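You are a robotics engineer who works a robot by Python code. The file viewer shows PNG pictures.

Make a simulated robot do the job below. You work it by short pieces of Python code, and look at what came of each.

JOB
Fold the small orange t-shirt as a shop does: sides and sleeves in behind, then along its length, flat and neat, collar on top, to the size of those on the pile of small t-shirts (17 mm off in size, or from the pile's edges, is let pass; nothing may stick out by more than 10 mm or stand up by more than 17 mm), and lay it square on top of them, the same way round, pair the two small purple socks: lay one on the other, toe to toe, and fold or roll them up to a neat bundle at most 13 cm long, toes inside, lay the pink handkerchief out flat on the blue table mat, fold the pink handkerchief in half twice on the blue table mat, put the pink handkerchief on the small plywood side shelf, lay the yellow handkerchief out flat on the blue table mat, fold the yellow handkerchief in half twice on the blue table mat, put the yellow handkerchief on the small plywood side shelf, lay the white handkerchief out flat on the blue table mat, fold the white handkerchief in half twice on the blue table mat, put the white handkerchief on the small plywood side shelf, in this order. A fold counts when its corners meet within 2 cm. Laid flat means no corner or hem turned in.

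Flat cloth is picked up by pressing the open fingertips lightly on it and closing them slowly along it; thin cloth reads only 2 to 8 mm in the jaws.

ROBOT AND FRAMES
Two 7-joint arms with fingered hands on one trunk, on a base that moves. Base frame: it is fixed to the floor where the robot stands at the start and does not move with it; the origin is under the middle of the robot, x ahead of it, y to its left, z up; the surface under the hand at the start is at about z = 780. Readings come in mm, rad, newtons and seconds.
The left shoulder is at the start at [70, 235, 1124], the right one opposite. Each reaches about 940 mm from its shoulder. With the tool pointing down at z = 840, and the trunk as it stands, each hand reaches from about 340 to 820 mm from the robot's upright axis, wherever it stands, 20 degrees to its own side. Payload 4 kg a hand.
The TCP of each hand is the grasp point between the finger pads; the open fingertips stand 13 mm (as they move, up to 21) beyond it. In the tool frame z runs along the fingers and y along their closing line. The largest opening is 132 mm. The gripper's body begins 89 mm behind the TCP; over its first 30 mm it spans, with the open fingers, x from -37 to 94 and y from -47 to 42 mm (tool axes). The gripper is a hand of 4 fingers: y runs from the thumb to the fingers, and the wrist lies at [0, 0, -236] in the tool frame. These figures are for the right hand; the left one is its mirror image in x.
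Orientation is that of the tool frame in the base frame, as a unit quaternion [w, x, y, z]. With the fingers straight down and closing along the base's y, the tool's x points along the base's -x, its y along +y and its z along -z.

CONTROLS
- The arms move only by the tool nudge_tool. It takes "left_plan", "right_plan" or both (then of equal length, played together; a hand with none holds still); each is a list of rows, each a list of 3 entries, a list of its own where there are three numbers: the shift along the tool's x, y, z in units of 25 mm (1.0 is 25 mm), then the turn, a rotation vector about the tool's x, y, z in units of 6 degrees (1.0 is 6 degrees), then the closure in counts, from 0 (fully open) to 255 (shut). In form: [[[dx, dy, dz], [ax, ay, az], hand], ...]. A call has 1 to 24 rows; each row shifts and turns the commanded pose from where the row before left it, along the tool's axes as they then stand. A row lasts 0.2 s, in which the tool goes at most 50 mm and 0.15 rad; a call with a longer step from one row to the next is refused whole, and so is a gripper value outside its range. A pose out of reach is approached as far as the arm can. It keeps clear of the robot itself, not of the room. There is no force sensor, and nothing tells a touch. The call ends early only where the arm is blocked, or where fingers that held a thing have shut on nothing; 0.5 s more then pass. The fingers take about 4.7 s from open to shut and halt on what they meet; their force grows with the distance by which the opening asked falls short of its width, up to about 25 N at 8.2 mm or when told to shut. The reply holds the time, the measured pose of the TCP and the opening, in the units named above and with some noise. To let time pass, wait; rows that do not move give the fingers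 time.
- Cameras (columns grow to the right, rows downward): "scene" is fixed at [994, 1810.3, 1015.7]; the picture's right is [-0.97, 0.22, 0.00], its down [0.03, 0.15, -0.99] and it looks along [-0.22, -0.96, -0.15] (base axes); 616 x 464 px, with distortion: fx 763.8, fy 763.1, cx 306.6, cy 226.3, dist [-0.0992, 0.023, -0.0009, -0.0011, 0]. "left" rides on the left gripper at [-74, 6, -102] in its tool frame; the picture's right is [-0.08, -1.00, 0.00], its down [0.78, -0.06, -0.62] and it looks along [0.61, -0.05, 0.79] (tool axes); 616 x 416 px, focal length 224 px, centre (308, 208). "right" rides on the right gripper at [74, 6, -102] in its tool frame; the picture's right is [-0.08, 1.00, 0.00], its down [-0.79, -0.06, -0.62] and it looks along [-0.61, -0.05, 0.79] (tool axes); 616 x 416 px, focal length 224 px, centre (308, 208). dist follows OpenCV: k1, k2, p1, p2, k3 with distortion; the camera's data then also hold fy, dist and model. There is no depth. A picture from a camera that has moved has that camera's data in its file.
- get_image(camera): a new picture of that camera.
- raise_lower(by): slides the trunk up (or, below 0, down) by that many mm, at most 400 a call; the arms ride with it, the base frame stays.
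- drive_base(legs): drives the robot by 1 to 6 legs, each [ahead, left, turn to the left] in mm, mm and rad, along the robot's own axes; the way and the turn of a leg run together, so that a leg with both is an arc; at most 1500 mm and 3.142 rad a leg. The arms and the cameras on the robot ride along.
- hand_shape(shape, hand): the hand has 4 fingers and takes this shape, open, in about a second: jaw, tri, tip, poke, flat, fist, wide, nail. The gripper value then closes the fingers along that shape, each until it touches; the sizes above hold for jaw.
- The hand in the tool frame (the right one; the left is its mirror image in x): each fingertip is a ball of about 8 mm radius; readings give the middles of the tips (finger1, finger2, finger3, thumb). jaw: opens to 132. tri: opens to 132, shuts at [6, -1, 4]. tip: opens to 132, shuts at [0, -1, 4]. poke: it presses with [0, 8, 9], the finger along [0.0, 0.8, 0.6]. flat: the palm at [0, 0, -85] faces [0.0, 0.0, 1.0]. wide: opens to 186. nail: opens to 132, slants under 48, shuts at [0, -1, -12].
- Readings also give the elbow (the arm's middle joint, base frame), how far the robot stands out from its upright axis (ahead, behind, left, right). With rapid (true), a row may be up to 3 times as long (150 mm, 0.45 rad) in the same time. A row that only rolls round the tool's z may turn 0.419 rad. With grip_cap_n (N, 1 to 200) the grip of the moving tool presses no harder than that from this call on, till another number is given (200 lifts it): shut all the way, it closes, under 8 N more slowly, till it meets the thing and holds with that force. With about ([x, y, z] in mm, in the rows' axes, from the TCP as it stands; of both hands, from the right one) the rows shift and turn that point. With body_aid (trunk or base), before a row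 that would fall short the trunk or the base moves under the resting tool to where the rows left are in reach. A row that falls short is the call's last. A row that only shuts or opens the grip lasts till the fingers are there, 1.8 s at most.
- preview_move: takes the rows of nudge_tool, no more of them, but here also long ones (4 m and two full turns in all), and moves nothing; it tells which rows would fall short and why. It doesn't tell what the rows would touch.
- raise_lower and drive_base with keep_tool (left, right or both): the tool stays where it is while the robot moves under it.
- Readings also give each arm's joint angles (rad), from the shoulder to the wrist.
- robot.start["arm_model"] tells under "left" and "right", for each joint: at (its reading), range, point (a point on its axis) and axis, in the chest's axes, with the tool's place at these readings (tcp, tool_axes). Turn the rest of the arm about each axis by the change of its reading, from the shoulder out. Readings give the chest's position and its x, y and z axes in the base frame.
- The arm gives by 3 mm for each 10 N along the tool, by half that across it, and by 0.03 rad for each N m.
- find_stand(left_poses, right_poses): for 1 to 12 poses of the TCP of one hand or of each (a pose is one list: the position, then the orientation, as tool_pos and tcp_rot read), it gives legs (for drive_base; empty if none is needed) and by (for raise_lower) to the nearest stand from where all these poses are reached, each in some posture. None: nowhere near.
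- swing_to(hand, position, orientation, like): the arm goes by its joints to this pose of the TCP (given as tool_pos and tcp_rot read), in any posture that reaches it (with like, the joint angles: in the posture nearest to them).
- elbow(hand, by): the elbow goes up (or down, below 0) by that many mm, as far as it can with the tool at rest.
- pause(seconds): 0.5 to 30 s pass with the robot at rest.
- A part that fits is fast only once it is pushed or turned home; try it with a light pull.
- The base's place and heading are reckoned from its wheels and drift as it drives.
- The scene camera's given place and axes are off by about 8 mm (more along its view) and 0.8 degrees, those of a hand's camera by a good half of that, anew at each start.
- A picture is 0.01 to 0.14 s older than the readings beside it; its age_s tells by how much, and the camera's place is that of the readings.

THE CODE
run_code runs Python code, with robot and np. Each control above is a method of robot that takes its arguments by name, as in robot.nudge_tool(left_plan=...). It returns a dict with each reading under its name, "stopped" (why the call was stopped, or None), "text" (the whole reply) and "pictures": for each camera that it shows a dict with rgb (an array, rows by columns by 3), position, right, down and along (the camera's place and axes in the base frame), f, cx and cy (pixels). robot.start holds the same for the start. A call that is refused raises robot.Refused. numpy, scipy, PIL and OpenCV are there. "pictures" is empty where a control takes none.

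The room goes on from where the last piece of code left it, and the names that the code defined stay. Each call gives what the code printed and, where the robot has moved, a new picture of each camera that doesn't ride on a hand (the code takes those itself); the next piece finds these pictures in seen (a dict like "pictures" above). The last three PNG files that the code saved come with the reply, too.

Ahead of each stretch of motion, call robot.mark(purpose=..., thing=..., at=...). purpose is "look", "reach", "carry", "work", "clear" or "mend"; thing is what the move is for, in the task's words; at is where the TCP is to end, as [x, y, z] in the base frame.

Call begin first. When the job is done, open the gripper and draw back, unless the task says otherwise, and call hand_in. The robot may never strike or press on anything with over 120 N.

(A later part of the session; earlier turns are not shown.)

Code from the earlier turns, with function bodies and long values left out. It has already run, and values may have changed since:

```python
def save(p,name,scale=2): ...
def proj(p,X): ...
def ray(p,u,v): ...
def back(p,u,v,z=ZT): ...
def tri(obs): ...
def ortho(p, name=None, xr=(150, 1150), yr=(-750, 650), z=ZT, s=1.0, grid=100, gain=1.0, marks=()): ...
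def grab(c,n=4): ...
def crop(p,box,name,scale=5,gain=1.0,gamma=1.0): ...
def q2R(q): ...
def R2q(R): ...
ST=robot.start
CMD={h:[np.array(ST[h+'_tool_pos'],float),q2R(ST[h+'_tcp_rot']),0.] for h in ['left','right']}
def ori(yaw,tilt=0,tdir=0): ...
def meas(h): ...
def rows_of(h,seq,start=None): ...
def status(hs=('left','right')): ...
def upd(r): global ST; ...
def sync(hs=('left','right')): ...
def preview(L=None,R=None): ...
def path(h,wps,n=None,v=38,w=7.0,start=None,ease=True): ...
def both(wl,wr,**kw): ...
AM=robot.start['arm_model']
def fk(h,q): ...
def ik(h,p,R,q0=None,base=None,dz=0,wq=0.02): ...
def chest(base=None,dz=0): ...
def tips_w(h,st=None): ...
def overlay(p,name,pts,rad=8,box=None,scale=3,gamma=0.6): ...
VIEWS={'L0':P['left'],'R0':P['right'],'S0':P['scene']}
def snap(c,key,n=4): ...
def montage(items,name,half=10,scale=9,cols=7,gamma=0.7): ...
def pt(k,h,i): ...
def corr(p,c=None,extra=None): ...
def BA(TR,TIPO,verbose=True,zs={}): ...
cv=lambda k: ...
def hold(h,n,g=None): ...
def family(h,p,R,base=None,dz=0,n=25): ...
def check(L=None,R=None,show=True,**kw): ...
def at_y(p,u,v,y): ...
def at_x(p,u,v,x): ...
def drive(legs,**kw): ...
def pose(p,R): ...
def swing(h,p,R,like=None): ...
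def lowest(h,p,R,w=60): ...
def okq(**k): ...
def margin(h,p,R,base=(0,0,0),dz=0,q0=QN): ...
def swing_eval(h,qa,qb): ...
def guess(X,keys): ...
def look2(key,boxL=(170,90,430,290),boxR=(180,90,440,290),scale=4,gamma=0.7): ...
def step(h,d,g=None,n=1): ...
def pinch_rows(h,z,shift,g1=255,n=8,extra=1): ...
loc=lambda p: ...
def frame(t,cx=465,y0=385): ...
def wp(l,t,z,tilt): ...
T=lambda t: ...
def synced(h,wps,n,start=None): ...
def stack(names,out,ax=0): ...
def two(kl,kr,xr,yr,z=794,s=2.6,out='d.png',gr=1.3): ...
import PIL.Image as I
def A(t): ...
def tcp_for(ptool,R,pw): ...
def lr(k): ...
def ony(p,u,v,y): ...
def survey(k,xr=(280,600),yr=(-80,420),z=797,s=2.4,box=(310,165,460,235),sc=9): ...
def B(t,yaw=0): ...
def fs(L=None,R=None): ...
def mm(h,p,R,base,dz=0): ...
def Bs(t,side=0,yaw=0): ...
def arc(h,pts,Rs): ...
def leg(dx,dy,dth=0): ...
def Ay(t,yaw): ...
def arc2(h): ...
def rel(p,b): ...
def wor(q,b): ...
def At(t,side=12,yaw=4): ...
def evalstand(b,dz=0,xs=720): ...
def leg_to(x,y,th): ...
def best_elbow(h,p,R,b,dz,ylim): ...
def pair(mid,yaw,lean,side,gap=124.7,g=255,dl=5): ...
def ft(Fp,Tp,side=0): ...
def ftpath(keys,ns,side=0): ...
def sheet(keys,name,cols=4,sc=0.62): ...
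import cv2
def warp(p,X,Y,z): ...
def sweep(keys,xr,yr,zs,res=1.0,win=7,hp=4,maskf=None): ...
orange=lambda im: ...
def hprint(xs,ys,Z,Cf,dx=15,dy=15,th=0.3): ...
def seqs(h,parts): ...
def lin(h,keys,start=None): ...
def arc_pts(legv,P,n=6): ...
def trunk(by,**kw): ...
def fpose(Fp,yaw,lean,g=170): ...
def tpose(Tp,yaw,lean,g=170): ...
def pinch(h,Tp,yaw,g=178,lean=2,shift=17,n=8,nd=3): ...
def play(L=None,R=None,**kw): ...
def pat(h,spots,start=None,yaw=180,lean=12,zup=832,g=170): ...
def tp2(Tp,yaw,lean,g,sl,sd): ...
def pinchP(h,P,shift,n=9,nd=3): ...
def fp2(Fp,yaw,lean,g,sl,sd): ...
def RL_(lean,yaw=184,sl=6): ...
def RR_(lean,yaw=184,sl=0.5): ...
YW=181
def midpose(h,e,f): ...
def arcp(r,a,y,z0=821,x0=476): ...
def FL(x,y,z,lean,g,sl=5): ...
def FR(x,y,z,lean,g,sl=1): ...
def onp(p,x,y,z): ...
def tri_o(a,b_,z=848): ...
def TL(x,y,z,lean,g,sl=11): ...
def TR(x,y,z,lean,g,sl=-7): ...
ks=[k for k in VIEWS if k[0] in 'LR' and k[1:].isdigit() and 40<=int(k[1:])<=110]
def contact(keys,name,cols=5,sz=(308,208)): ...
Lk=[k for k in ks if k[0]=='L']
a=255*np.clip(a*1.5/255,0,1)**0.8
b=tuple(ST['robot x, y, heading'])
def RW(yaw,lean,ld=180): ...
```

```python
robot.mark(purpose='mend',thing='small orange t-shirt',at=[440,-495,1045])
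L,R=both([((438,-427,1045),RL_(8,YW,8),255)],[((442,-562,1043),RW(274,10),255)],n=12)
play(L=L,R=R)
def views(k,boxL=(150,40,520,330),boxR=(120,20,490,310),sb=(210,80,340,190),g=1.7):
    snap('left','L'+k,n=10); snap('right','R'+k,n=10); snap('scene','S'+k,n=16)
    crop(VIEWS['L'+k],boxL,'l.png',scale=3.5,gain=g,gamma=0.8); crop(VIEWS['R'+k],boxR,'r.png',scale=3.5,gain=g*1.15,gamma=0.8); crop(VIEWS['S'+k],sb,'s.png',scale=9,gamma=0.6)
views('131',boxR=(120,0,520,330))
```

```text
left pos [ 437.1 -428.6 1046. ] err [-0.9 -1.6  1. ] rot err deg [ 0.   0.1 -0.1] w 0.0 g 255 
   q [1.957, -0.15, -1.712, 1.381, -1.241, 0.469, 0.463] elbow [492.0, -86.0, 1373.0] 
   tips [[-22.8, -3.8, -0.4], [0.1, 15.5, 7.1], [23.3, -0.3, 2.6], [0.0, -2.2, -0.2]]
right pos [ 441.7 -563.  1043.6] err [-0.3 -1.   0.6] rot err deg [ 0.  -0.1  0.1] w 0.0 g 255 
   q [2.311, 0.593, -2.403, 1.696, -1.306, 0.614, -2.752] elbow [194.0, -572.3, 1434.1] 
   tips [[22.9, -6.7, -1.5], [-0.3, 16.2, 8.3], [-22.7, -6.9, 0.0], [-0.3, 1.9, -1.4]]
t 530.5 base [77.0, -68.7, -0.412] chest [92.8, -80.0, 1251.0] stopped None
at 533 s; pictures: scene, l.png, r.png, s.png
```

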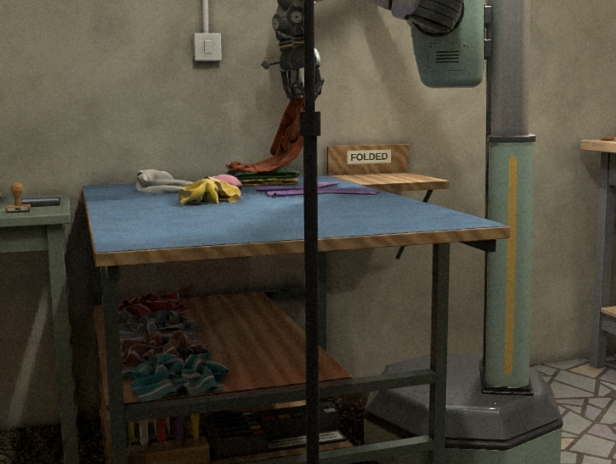

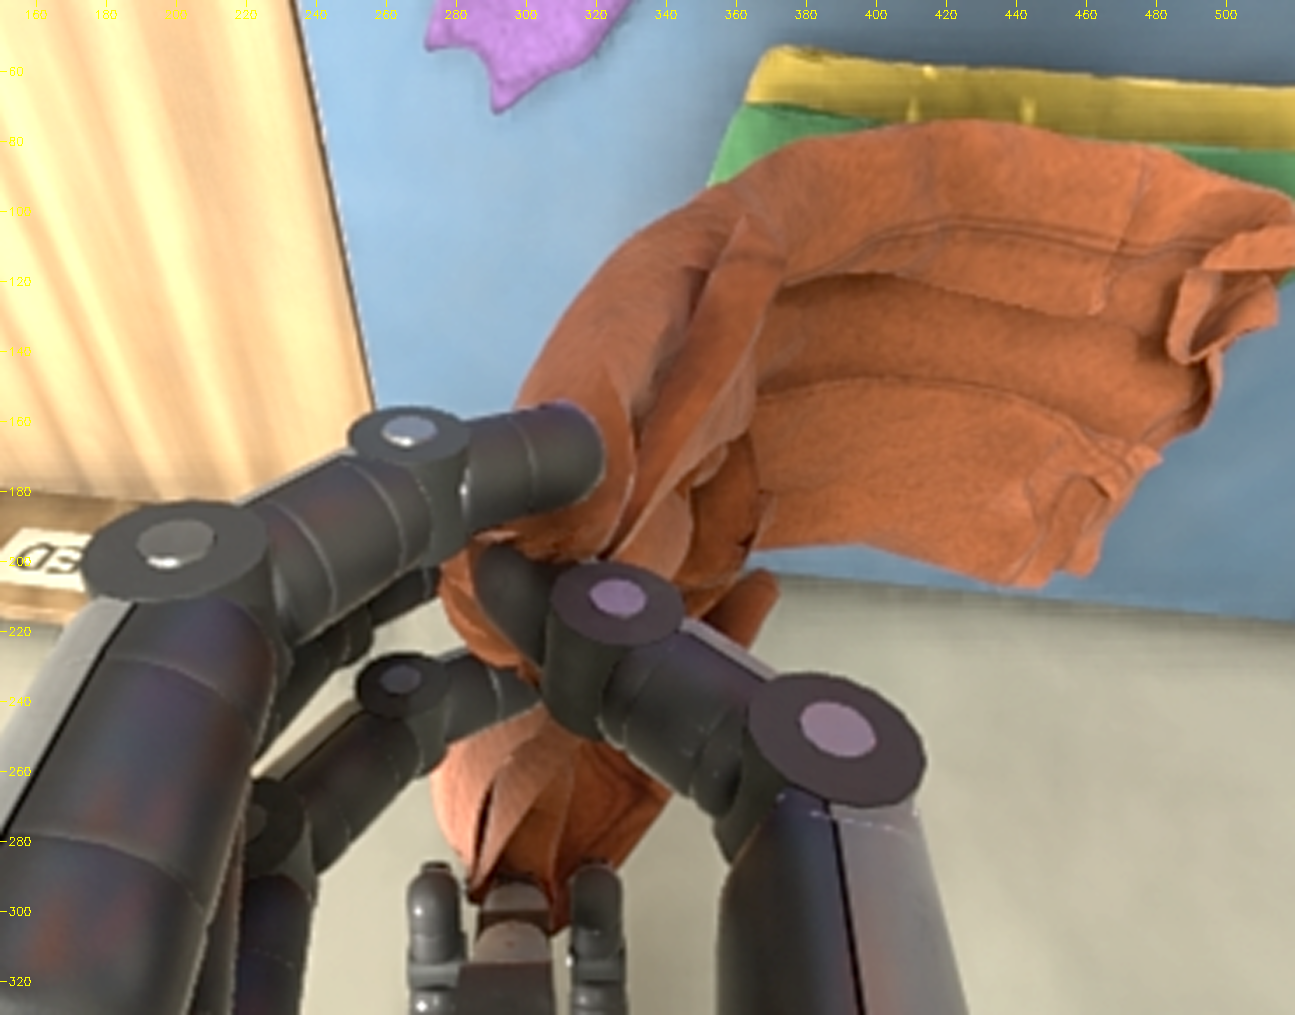

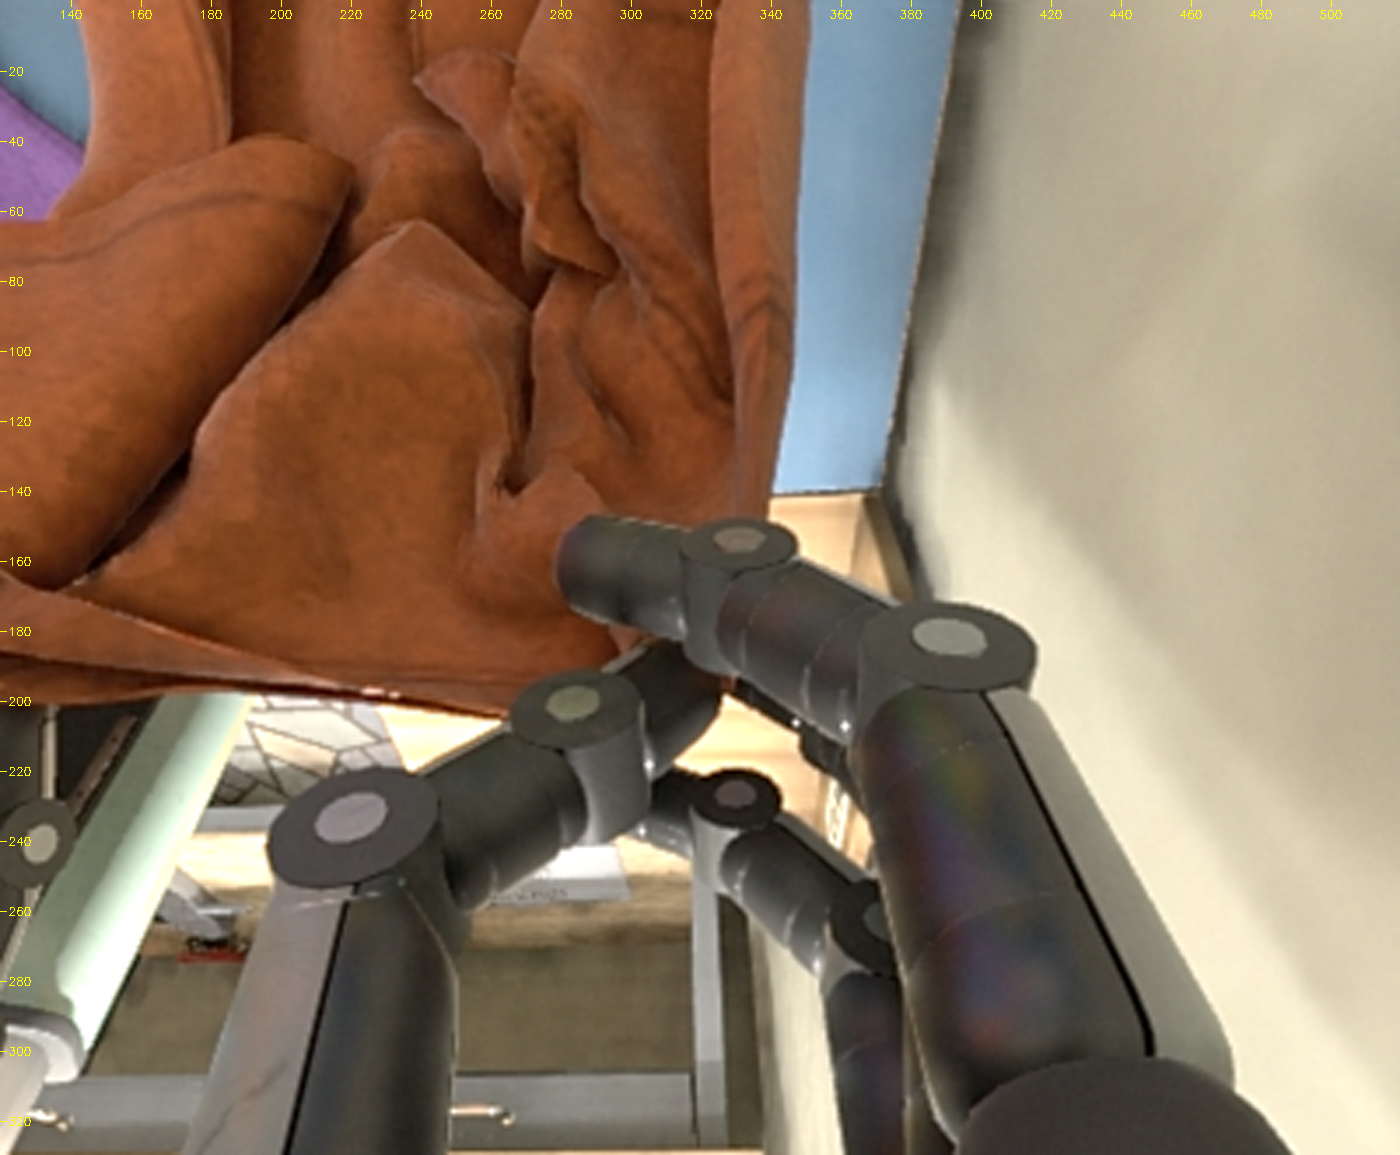

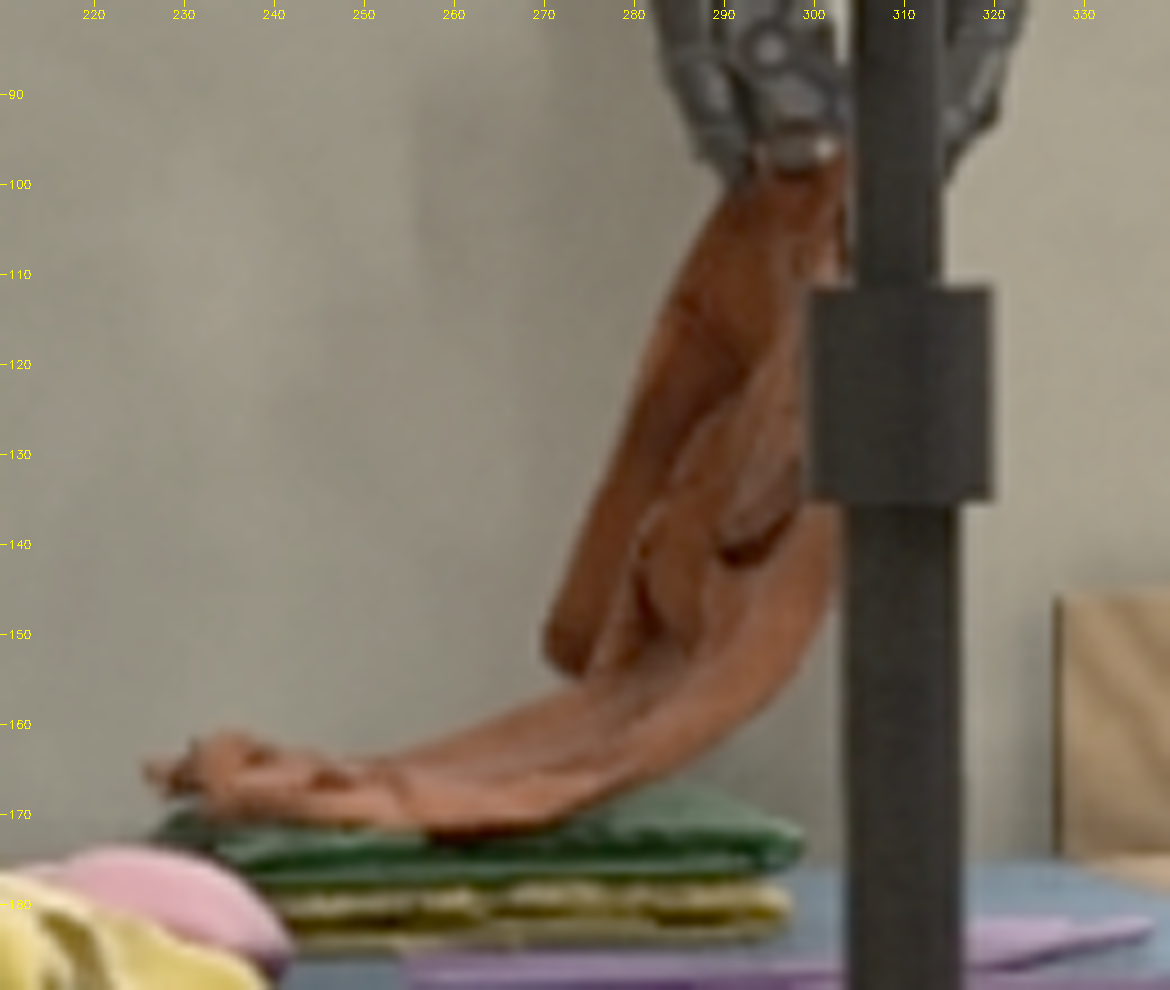

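```python
snap('right','R131',n=20)
crop(VIEWS['R131'],(0,0,420,260),'r.png',scale=3.8,gain=2.4,gamma=0.9)
pr=cv('R131'); print(pr['position'])
# project on the inclined plane of the strip
ys=np.arange(-380,-640,-0.33); zs=np.arange(1070,850,-0.33); Y,Z=np.meshgrid(ys,zs); X=447+np.clip(1043-Z,0,None)*0.2
uv=np.nan_to_num(proj(pr,np.stack([X,Y,Z],-1)),nan=-100).astype(np.float32)
im=cv2.remap(pr['rgb'],uv[...,0],uv[...,1],cv2.INTER_CUBIC); im=np.clip(im*2.4,0,255).astype(np.uint8)
for y in range(-400,-640,-50): c=int((-380-y)/0.33); cv2.line(im,(c,0),(c,12),(255,255,0),1); cv2.putText(im,str(y),(c,24),0,0.45,(255,255,0),1)
for z in range(1050,850,-50): r=int((1070-z)/0.33); cv2.putText(im,str(z),(0,r),0,0.45,(255,255,0),1)
I.fromarray(im).save('d.png')
```

```text
[ 532.9 -561.6 1137.2]
at 533 s; pictures: r.png, d.png
```

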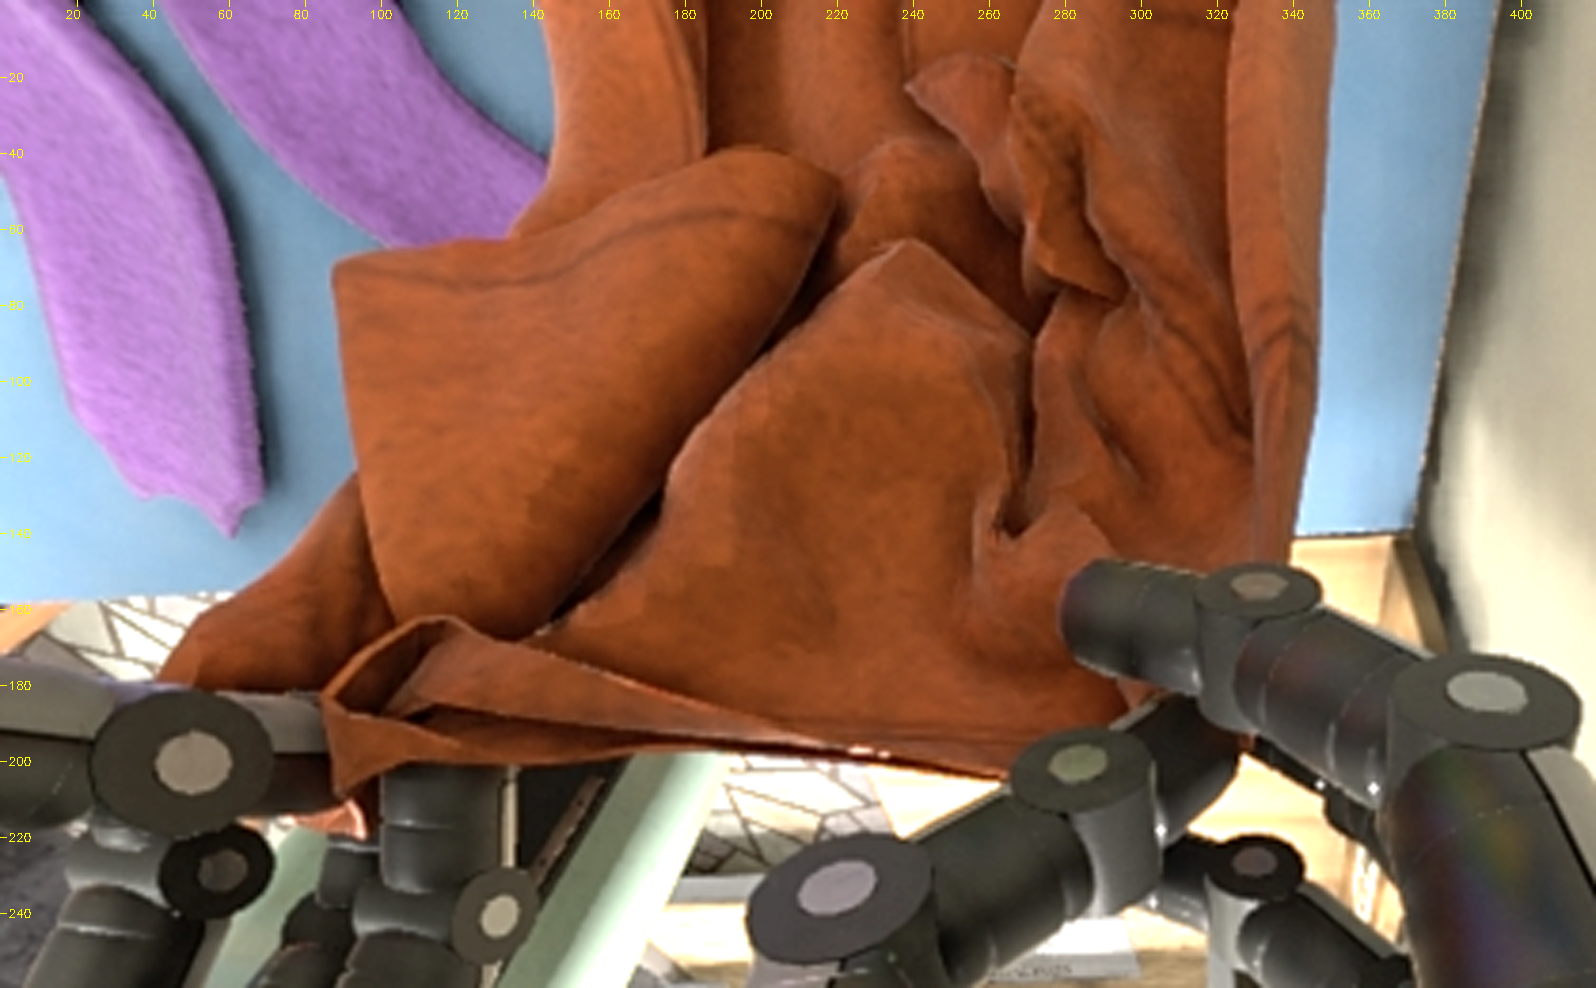

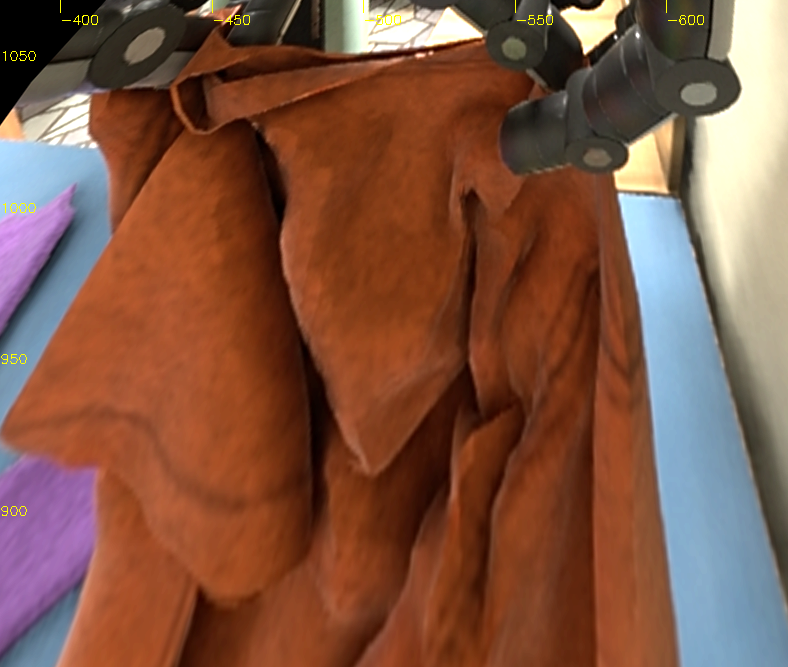

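```python
def wally(x): return -661-10+(x-572)*0.095
PR=[((442,-563,1043),RW(274,10)),((370,-563,950),RW(250,0)),((300,-563,820),ori(181,0,0)),FR(245,-565,790,10,150,-5)[:2],((370,-500,800),ori(271,0,0)),((470,-560,1010),ori(181,0,0))]
PL=[((438,-427,1045),RL_(8,YW,8)),((300,-427,820),RL_(0,YW,8)),FL(245,-425,790,10,150,8)[:2],((370,-470,800),ori(91,0,0)),((370,-470,800),ori(181,0,0)),((470,-427,1010),RL_(0,YW,8))]
for b in [(-60,-70,-0.45),(-60,-60,-0.35),(-80,-60,-0.42),(-40,-50,-0.42),(-80,-40,-0.42)]:
  for dz in (-50,0):
    r=[best_elbow('right',np.array(p,float),R,b,dz,-700) for p,R in PR]
    print(b,dz,'R',[(m,int(e[1]-wally(e[0]))) for m,e in r],'L',[mm('left',np.array(p,float),R,b,dz) for p,R in PL])
```

```text
(-60, -70, -0.45) -50 R [(-0.21, 241), (0.29, 131), (0.35, 87), (0.36, 70), (0.35, 129), (0.19, 213)] L [0.23, 0.23, 0.12, -0.15, -0.15, 0.24]
(-60, -70, -0.45) 0 R [(-0.09, 236), (0.32, 122), (0.35, 88), (0.35, 71), (0.35, 131), (0.25, 198)] L [0.26, 0.22, 0.12, -0.22, -0.22, 0.26]
(-60, -60, -0.35) -50 R [(-0.17, 228), (0.24, 122), (0.33, 83), (0.36, 70), (0.35, 119), (0.19, 195)] L [0.02, 0.07, 0.0, -0.53, -0.53, 0.01]
(-60, -60, -0.35) 0 R [(-0.03, 223), (0.28, 113), (0.35, 84), (0.35, 71), (0.35, 122), (0.23, 181)] L [0.03, 0.06, 0.0, -0.58, -0.58, 0.02]
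(-80, -60, -0.42) -50 R [(-0.33, 249), (0.27, 146), (0.35, 100), (0.36, 81), (0.35, 143), (0.12, 238)] L [0.11, 0.17, 0.09, -0.35, -0.35, 0.11]
(-80, -60, -0.42) 0 R [(-0.2, 244), (0.31, 136), (0.35, 101), (0.35, 82), (0.35, 146), (0.21, 222)] L [0.13, 0.17, 0.09, -0.39, -0.39, 0.12]
(-40, -50, -0.42) -50 R [(-0.18, 237), (0.26, 133), (0.34, 93), (0.36, 82), (0.35, 127), (0.2, 204)] L [0.12, 0.11, 0.01, -0.38, -0.38, 0.12]
(-40, -50, -0.42) 0 R [(-0.04, 232), (0.3, 124), (0.35, 93), (0.35, 81), (0.35, 130), (0.25, 190)] L [0.14, 0.11, 0.01, -0.43, -0.43, 0.14]
(-80, -40, -0.42) -50 R [(-0.41, 259), (0.26, 163), (0.35, 118), (0.35, 100), (0.35, 158), (0.06, 260)] L [0.04, 0.11, 0.03, -0.51, -0.51, 0.01]
(-80, -40, -0.42) 0 R [(-0.28, 255), (0.3, 154), (0.35, 119), (0.35, 101), (0.35, 162), (0.17, 243)] L [0.04, 0.1, 0.04, -0.54, -0.54, 0.02]
at 533 s; pictures: none, as the robot has not moved
```

```python
PR=[((442,-563,1043),RW(250,5)),((300,-563,820),ori(181,0,0)),FR(245,-565,790,10,150,-5)[:2],((370,-500,800),ori(271,0,0)),((470,-560,1010),ori(181,0,0))]
PL=[((438,-427,1045),RL_(8,YW,8)),((300,-427,820),RL_(0,YW,8)),FL(245,-425,790,10,150,8)[:2],((370,-470,800),ori(91,0,0)),((370,-520,800),ori(91,10,270))]
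for b in [(-50,-80,-0.55),(-40,-70,-0.62),(-20,-60,-0.7),(-50,-100,-0.6),(-20,-80,-0.6),(0,-50,-0.75),(20,-50,-0.65)]:
    dz=0
    r=[best_elbow('right',np.array(p,float),R,b,dz,-700) for p,R in PR]
    print(b,dz,'R',[(m,int(e[1]-wally(e[0]))) for m,e in r],'L',[mm('left',np.array(p,float),R,b,dz) for p,R in PL])
```

```text
(-50, -80, -0.55) 0 R [(0.13, 224), (0.35, 91), (0.35, 71), (0.35, 138), (0.24, 210)] L [0.35, 0.35, 0.22, 0.1, 0.14]
(-40, -70, -0.62) 0 R [(0.07, 248), (0.35, 107), (0.35, 87), (0.35, 154), (0.21, 235)] L [0.35, 0.39, 0.25, 0.19, 0.23]
(-20, -60, -0.7) 0 R [(0.03, 265), (0.35, 121), (0.35, 101), (0.35, 166), (0.18, 251)] L [0.35, 0.4, 0.27, 0.27, 0.32]
(-50, -100, -0.6) 0 R [(0.12, 223), (0.35, 82), (0.35, 62), (0.35, 135), (0.24, 209)] L [0.35, 0.41, 0.3, 0.27, 0.31]
(-20, -80, -0.6) 0 R [(0.19, 209), (0.35, 85), (0.35, 68), (0.35, 129), (0.28, 195)] L [0.35, 0.37, 0.21, 0.18, 0.23]
(0, -50, -0.75) 0 R [(0.05, 270), (0.35, 131), (0.35, 113), (0.34, 173), (0.2, 256)] L [0.35, 0.38, 0.26, 0.3, 0.35]
(20, -50, -0.65) 0 R [(0.2, 216), (0.35, 105), (0.35, 92), (0.35, 139), (0.29, 202)] L [0.35, 0.3, 0.13, 0.13, 0.17]
at 533 s; pictures: none, as the robot has not moved
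```

```python
b0=tuple(ST['robot x, y, heading']); b1=(15,-54,-0.66)
p=np.array([420,-563,985.]); Rt=RW(268,8)
print([best_elbow('right',p,Rt,bb,0,-700) for bb in (b0,b1)], [mm('left',np.array([417,-427,985.]),RL_(8,YW,8),bb) for bb in (b0,b1)])
print([best_elbow('right',p,RW(262,8),bb,0,-700) for bb in (b0,b1)])
```

```text
[(0.2, array([ 193., -608., 1389.])), (0.18, array([ 180., -503., 1376.]))] [0.23, 0.35]
[(0.2, array([ 193., -608., 1389.])), (0.21, array([ 180., -505., 1372.]))]
at 533 s; pictures: none, as the robot has not moved
```

```python
robot.mark(purpose='mend',thing='small orange t-shirt',at=[340,-495,900])
L,R=both([((417,-427,988),RL_(8,YW,8),255)],[((420,-563,986),RW(268,8),255)],n=4)
play(L=L,R=R,quiet=True)
drive([leg_to(15,-54,-0.66)],keep_tool='both')
L,R=both([((375,-427,955),RL_(2,YW,8),255),((335,-427,895),RL_(-3,YW,8),255)],[((376,-560,953),RW(270,2),255),((336,-556,893),RW(272,0),255)],n=6)
play(L=L,R=R)
views('132',boxL=(200,40,616,330),boxR=(0,0,450,280),sb=(210,110,360,200))
```

```text
['robot x, y, heading: [10.2, -56.7, -0.643]', 'stands out: [730.0, 290.0, 340.0, 330.0]']
left pos [ 419.8 -422.9  989. ] err [0. 0. 0.] rot err deg [0. 0. 0.] w 0.0 g 255 
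   q [1.843, 0.162, -1.812, 1.506, -1.196, 0.337, 0.492] elbow [498.0, -94.9, 1336.0] 
   tips [[-22.8, -3.8, -0.4], [0.1, 15.5, 7.1], [23.3, -0.3, 2.6], [0.0, -2.2, -0.2]]
right pos [ 425.9 -558.8  986.9] err [0. 0. 0.] rot err deg [0. 0. 0.] w 0.0 g 255 
   q [2.012, 0.127, -2.363, 1.185, -1.197, 0.71, -2.81] elbow [173.2, -501.0, 1377.8] 
   tips [[22.9, -6.7, -1.5], [-0.3, 16.2, 8.3], [-22.7, -6.9, 0.0], [-0.3, 1.9, -1.4]]
t 537.4 base [10.2, -56.7, -0.643] chest [28.2, -58.6, 1251.3] stopped None
left pos [ 335.  -426.3  894.9] err [-0.   0.7 -0.1] rot err deg [ 0.  -0.  -0.1] w 0.0 g 255 
   q [1.721, -0.058, -1.88, 1.618, -1.19, -0.009, 0.775] elbow [456.8, -159.1, 1291.1] 
   tips [[-22.8, -3.8, -0.4], [0.1, 15.5, 7.1], [23.3, -0.3, 2.6], [0.0, -2.2, -0.2]]
right pos [ 336.2 -553.8  893.5] err [0.2 2.2 0.5] rot err deg [-0.1  0.1 -0.3] w 0.0 g 255 
   q [1.957, 0.511, -2.313, 1.714, -0.981, 0.251, -2.665] elbow [76.9, -587.0, 1348.0] 
   tips [[22.9, -6.7, -1.5], [-0.3, 16.2, 8.3], [-22.7, -6.9, 0.0], [-0.3, 2.1, -2.3]]
t 539.2 base [10.3, -56.7, -0.643] chest [27.7, -58.6, 1251.3] stopped None
at 539 s; pictures: scene, l.png, r.png, s.png
```

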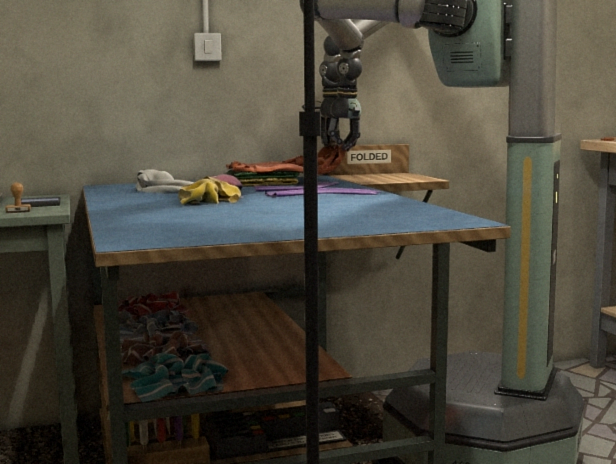

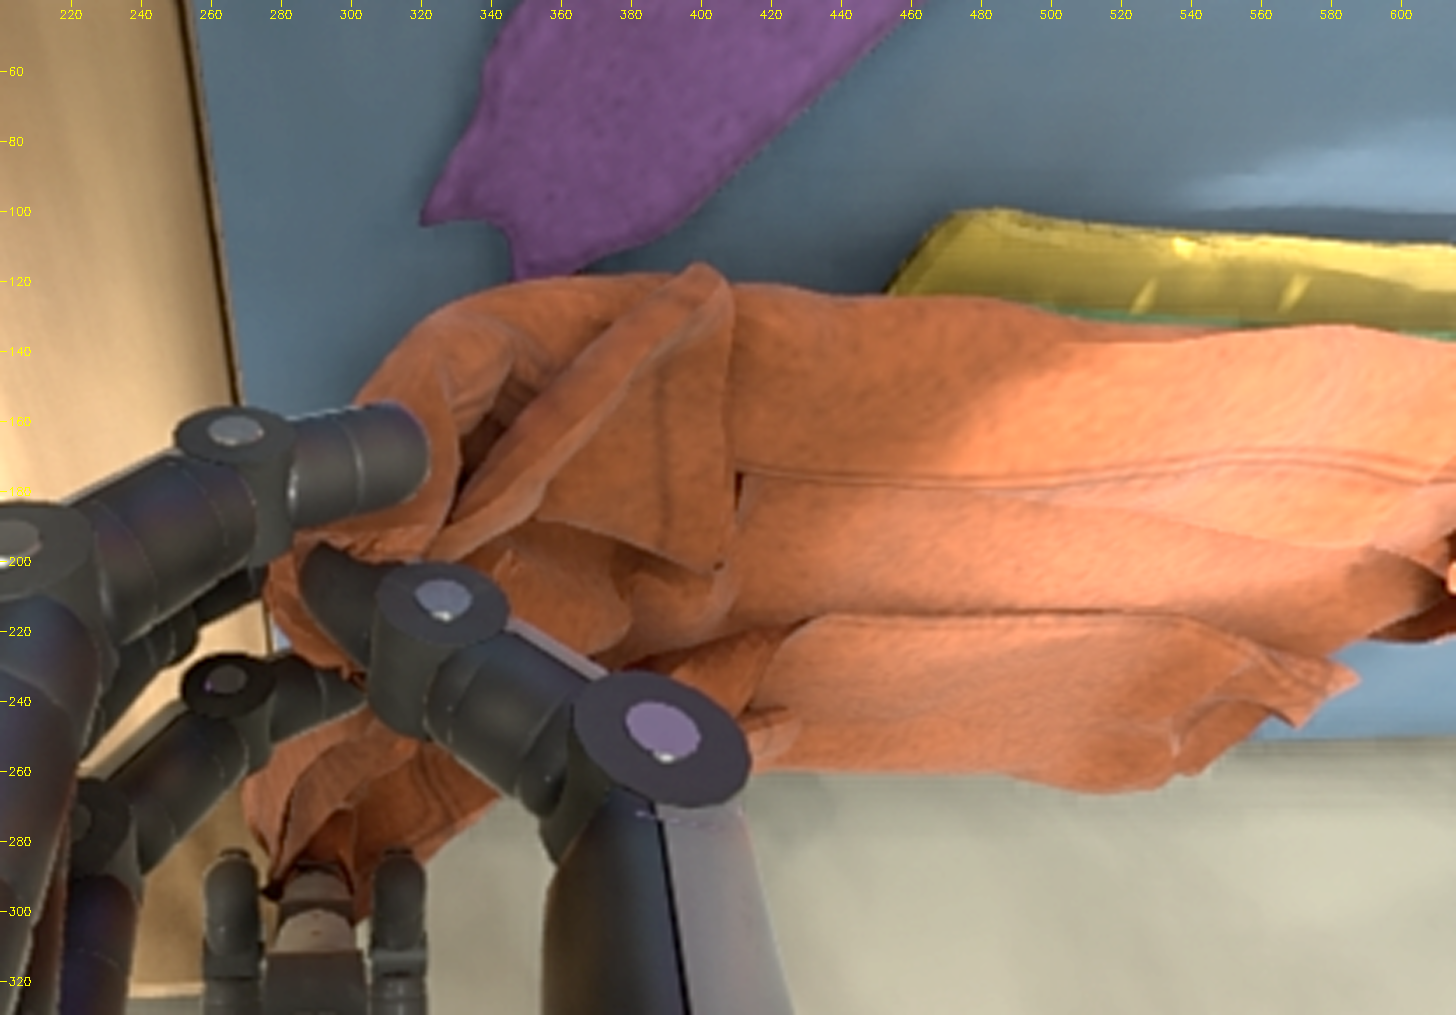

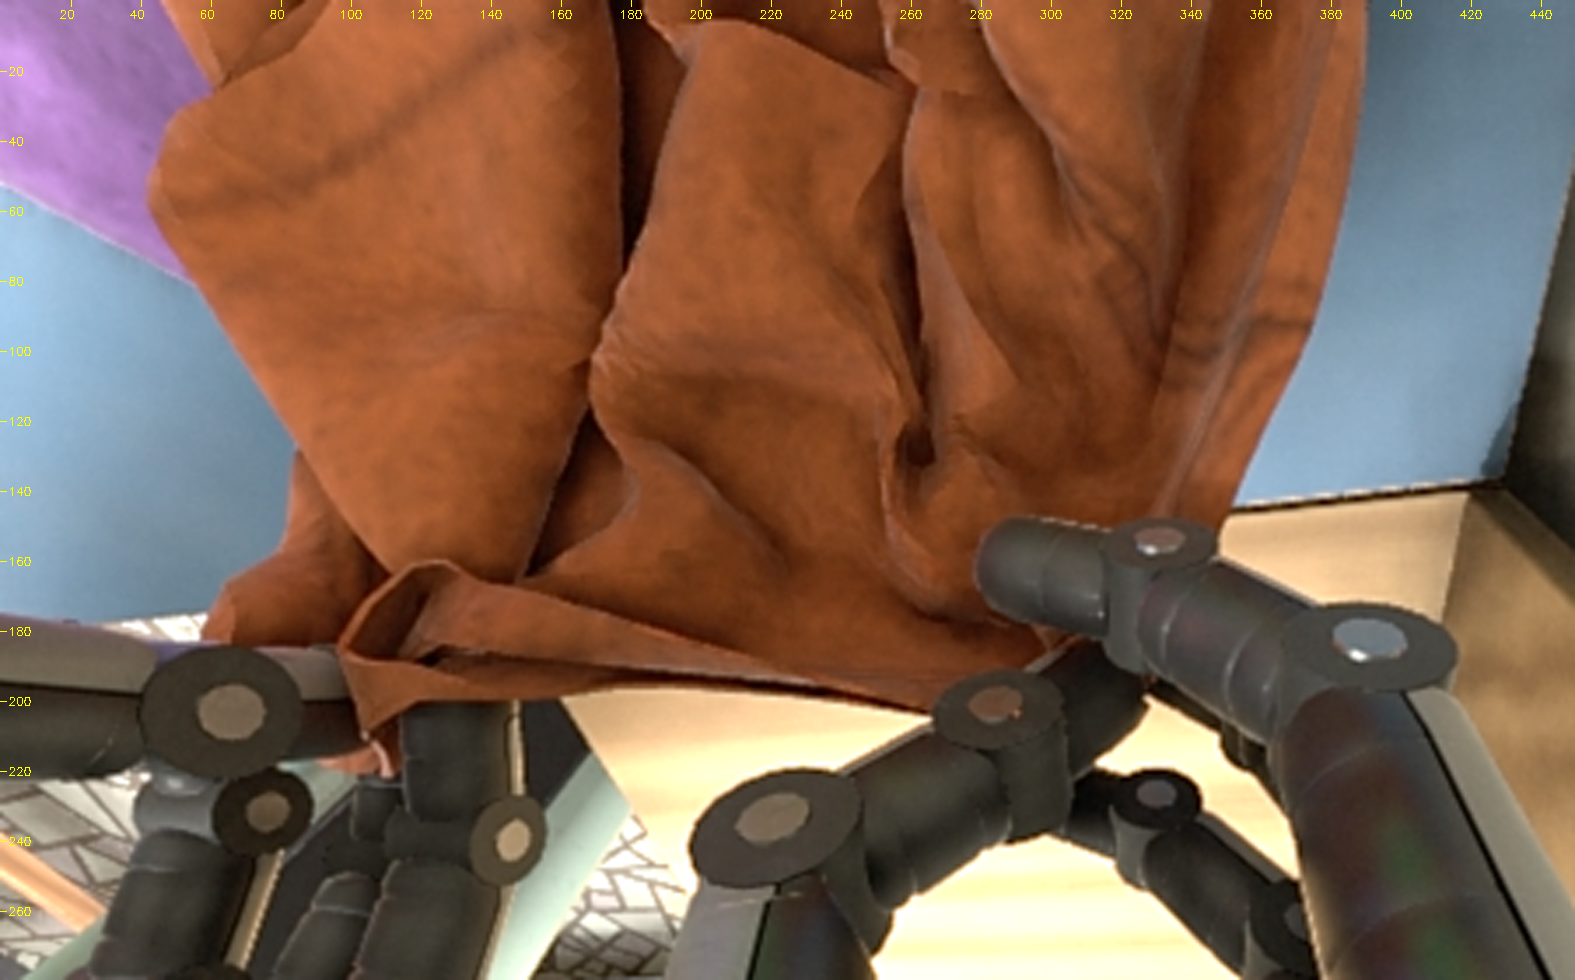

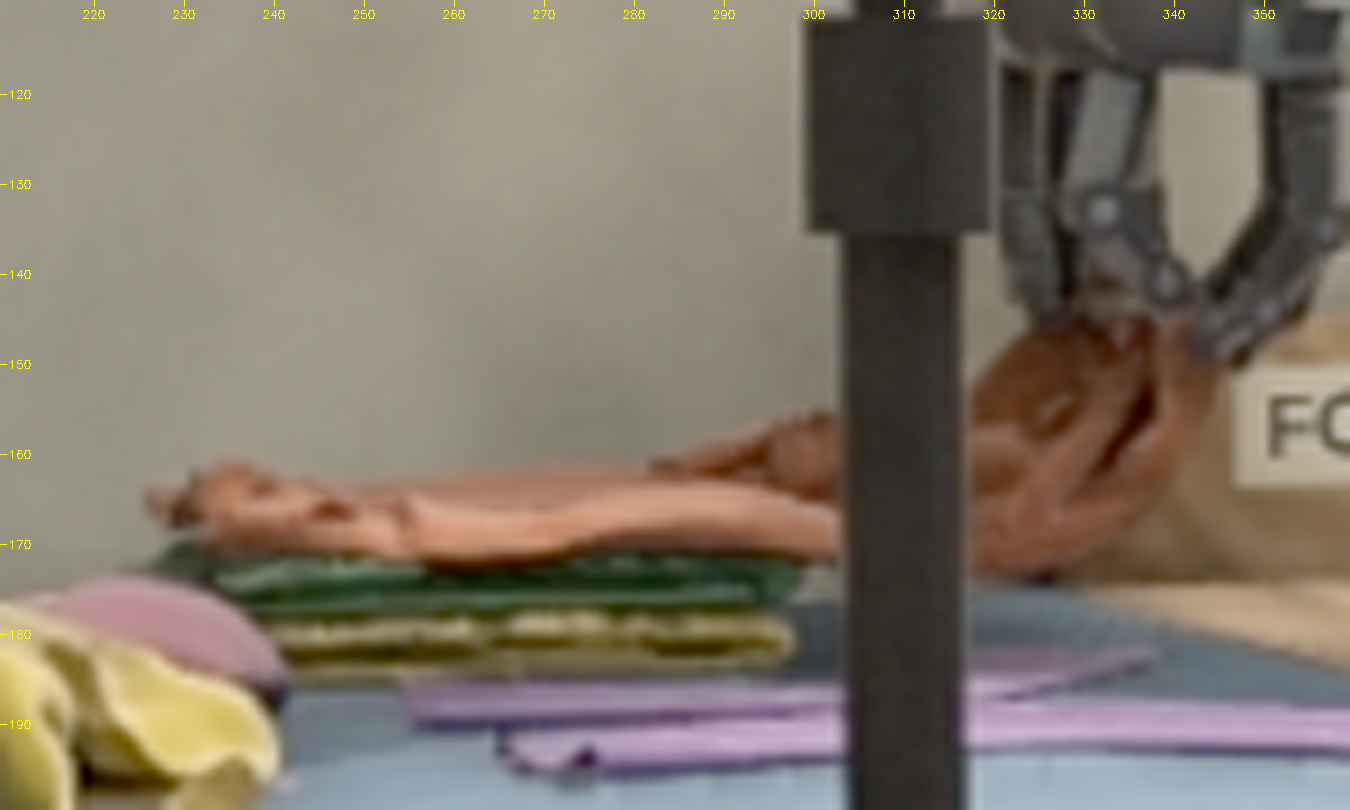

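```python
robot.mark(purpose='mend',thing='small orange t-shirt',at=[285,-493,815])
L,R=both([((303,-426,850),RL_(-6,YW,6),255),((284,-425,815),RL_(-8,YW,6),255)],[((302,-560,850),RW(250,0),255),((280,-562,815),RW(215,0),255)],n=7)
play(L=L,R=R,quiet=True)
snap('scene','S133a',n=12)
play(L=[(CMD['left'][0],CMD['left'][1],190)],R=[(CMD['right'][0],CMD['right'][1],190)],quiet=True)
pL,RLc,_=CMD['left']; pR,RRc,_=CMD['right']
L,R=both([(pL+[-22,0,22],RLc,60),((300,-415,900),RL_(0,YW,6),30),((365,-400,960),RL_(0,YW,6),30)],[(pR+[-20,0,24],RRc,60),((300,-552,905),ori(195,0,0),30),((375,-535,960),ori(181,0,0),30)],n=10)
play(L=L,R=R)
snap('left','L133',n=10); snap('right','R133',n=10); two('L133','R133',(230,700),(-660,-360),z=810,s=2.0,gr=1.5)
crop(VIEWS['R133'],(130,40,480,300),'r.png',scale=4.3,gain=1.9,gamma=0.85)
crop(VIEWS['L133'],(130,80,480,320),'l.png',scale=4.3,gain=1.5,gamma=0.85); I.open('d.png').save('d.png')
```

```text
left pos [ 364.3 -402.   960.1] err [-0.7 -2.   0.1] rot err deg [-0.2  0.2 -0. ] w 116.2 g 30 
   q [1.871, 0.065, -1.854, 1.698, -1.194, 0.185, 0.744] elbow [476.0, -121.0, 1343.8] 
   tips [[-23.4, 65.7, 5.4], [0.4, 65.8, 5.8], [23.0, 66.5, 5.7], [0.3, -67.7, 4.4]]
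right pos [ 374.2 -535.5  959.7] err [-0.8 -0.5 -0.3] rot err deg [ 0.1  0.1 -0.1] w 116.5 g 30 
   q [1.93, 0.483, -2.056, 1.62, -1.237, 0.298, -1.126] elbow [89.0, -580.9, 1349.0] 
   tips [[22.4, 64.8, 6.2], [0.0, 65.7, 5.2], [-22.3, 65.5, 6.1], [1.0, -67.9, 3.2]]
t 546.3 base [10.3, -56.7, -0.643] chest [27.7, -58.4, 1251.4] stopped None
at 546 s; pictures: scene, r.png, l.png, d.png
```

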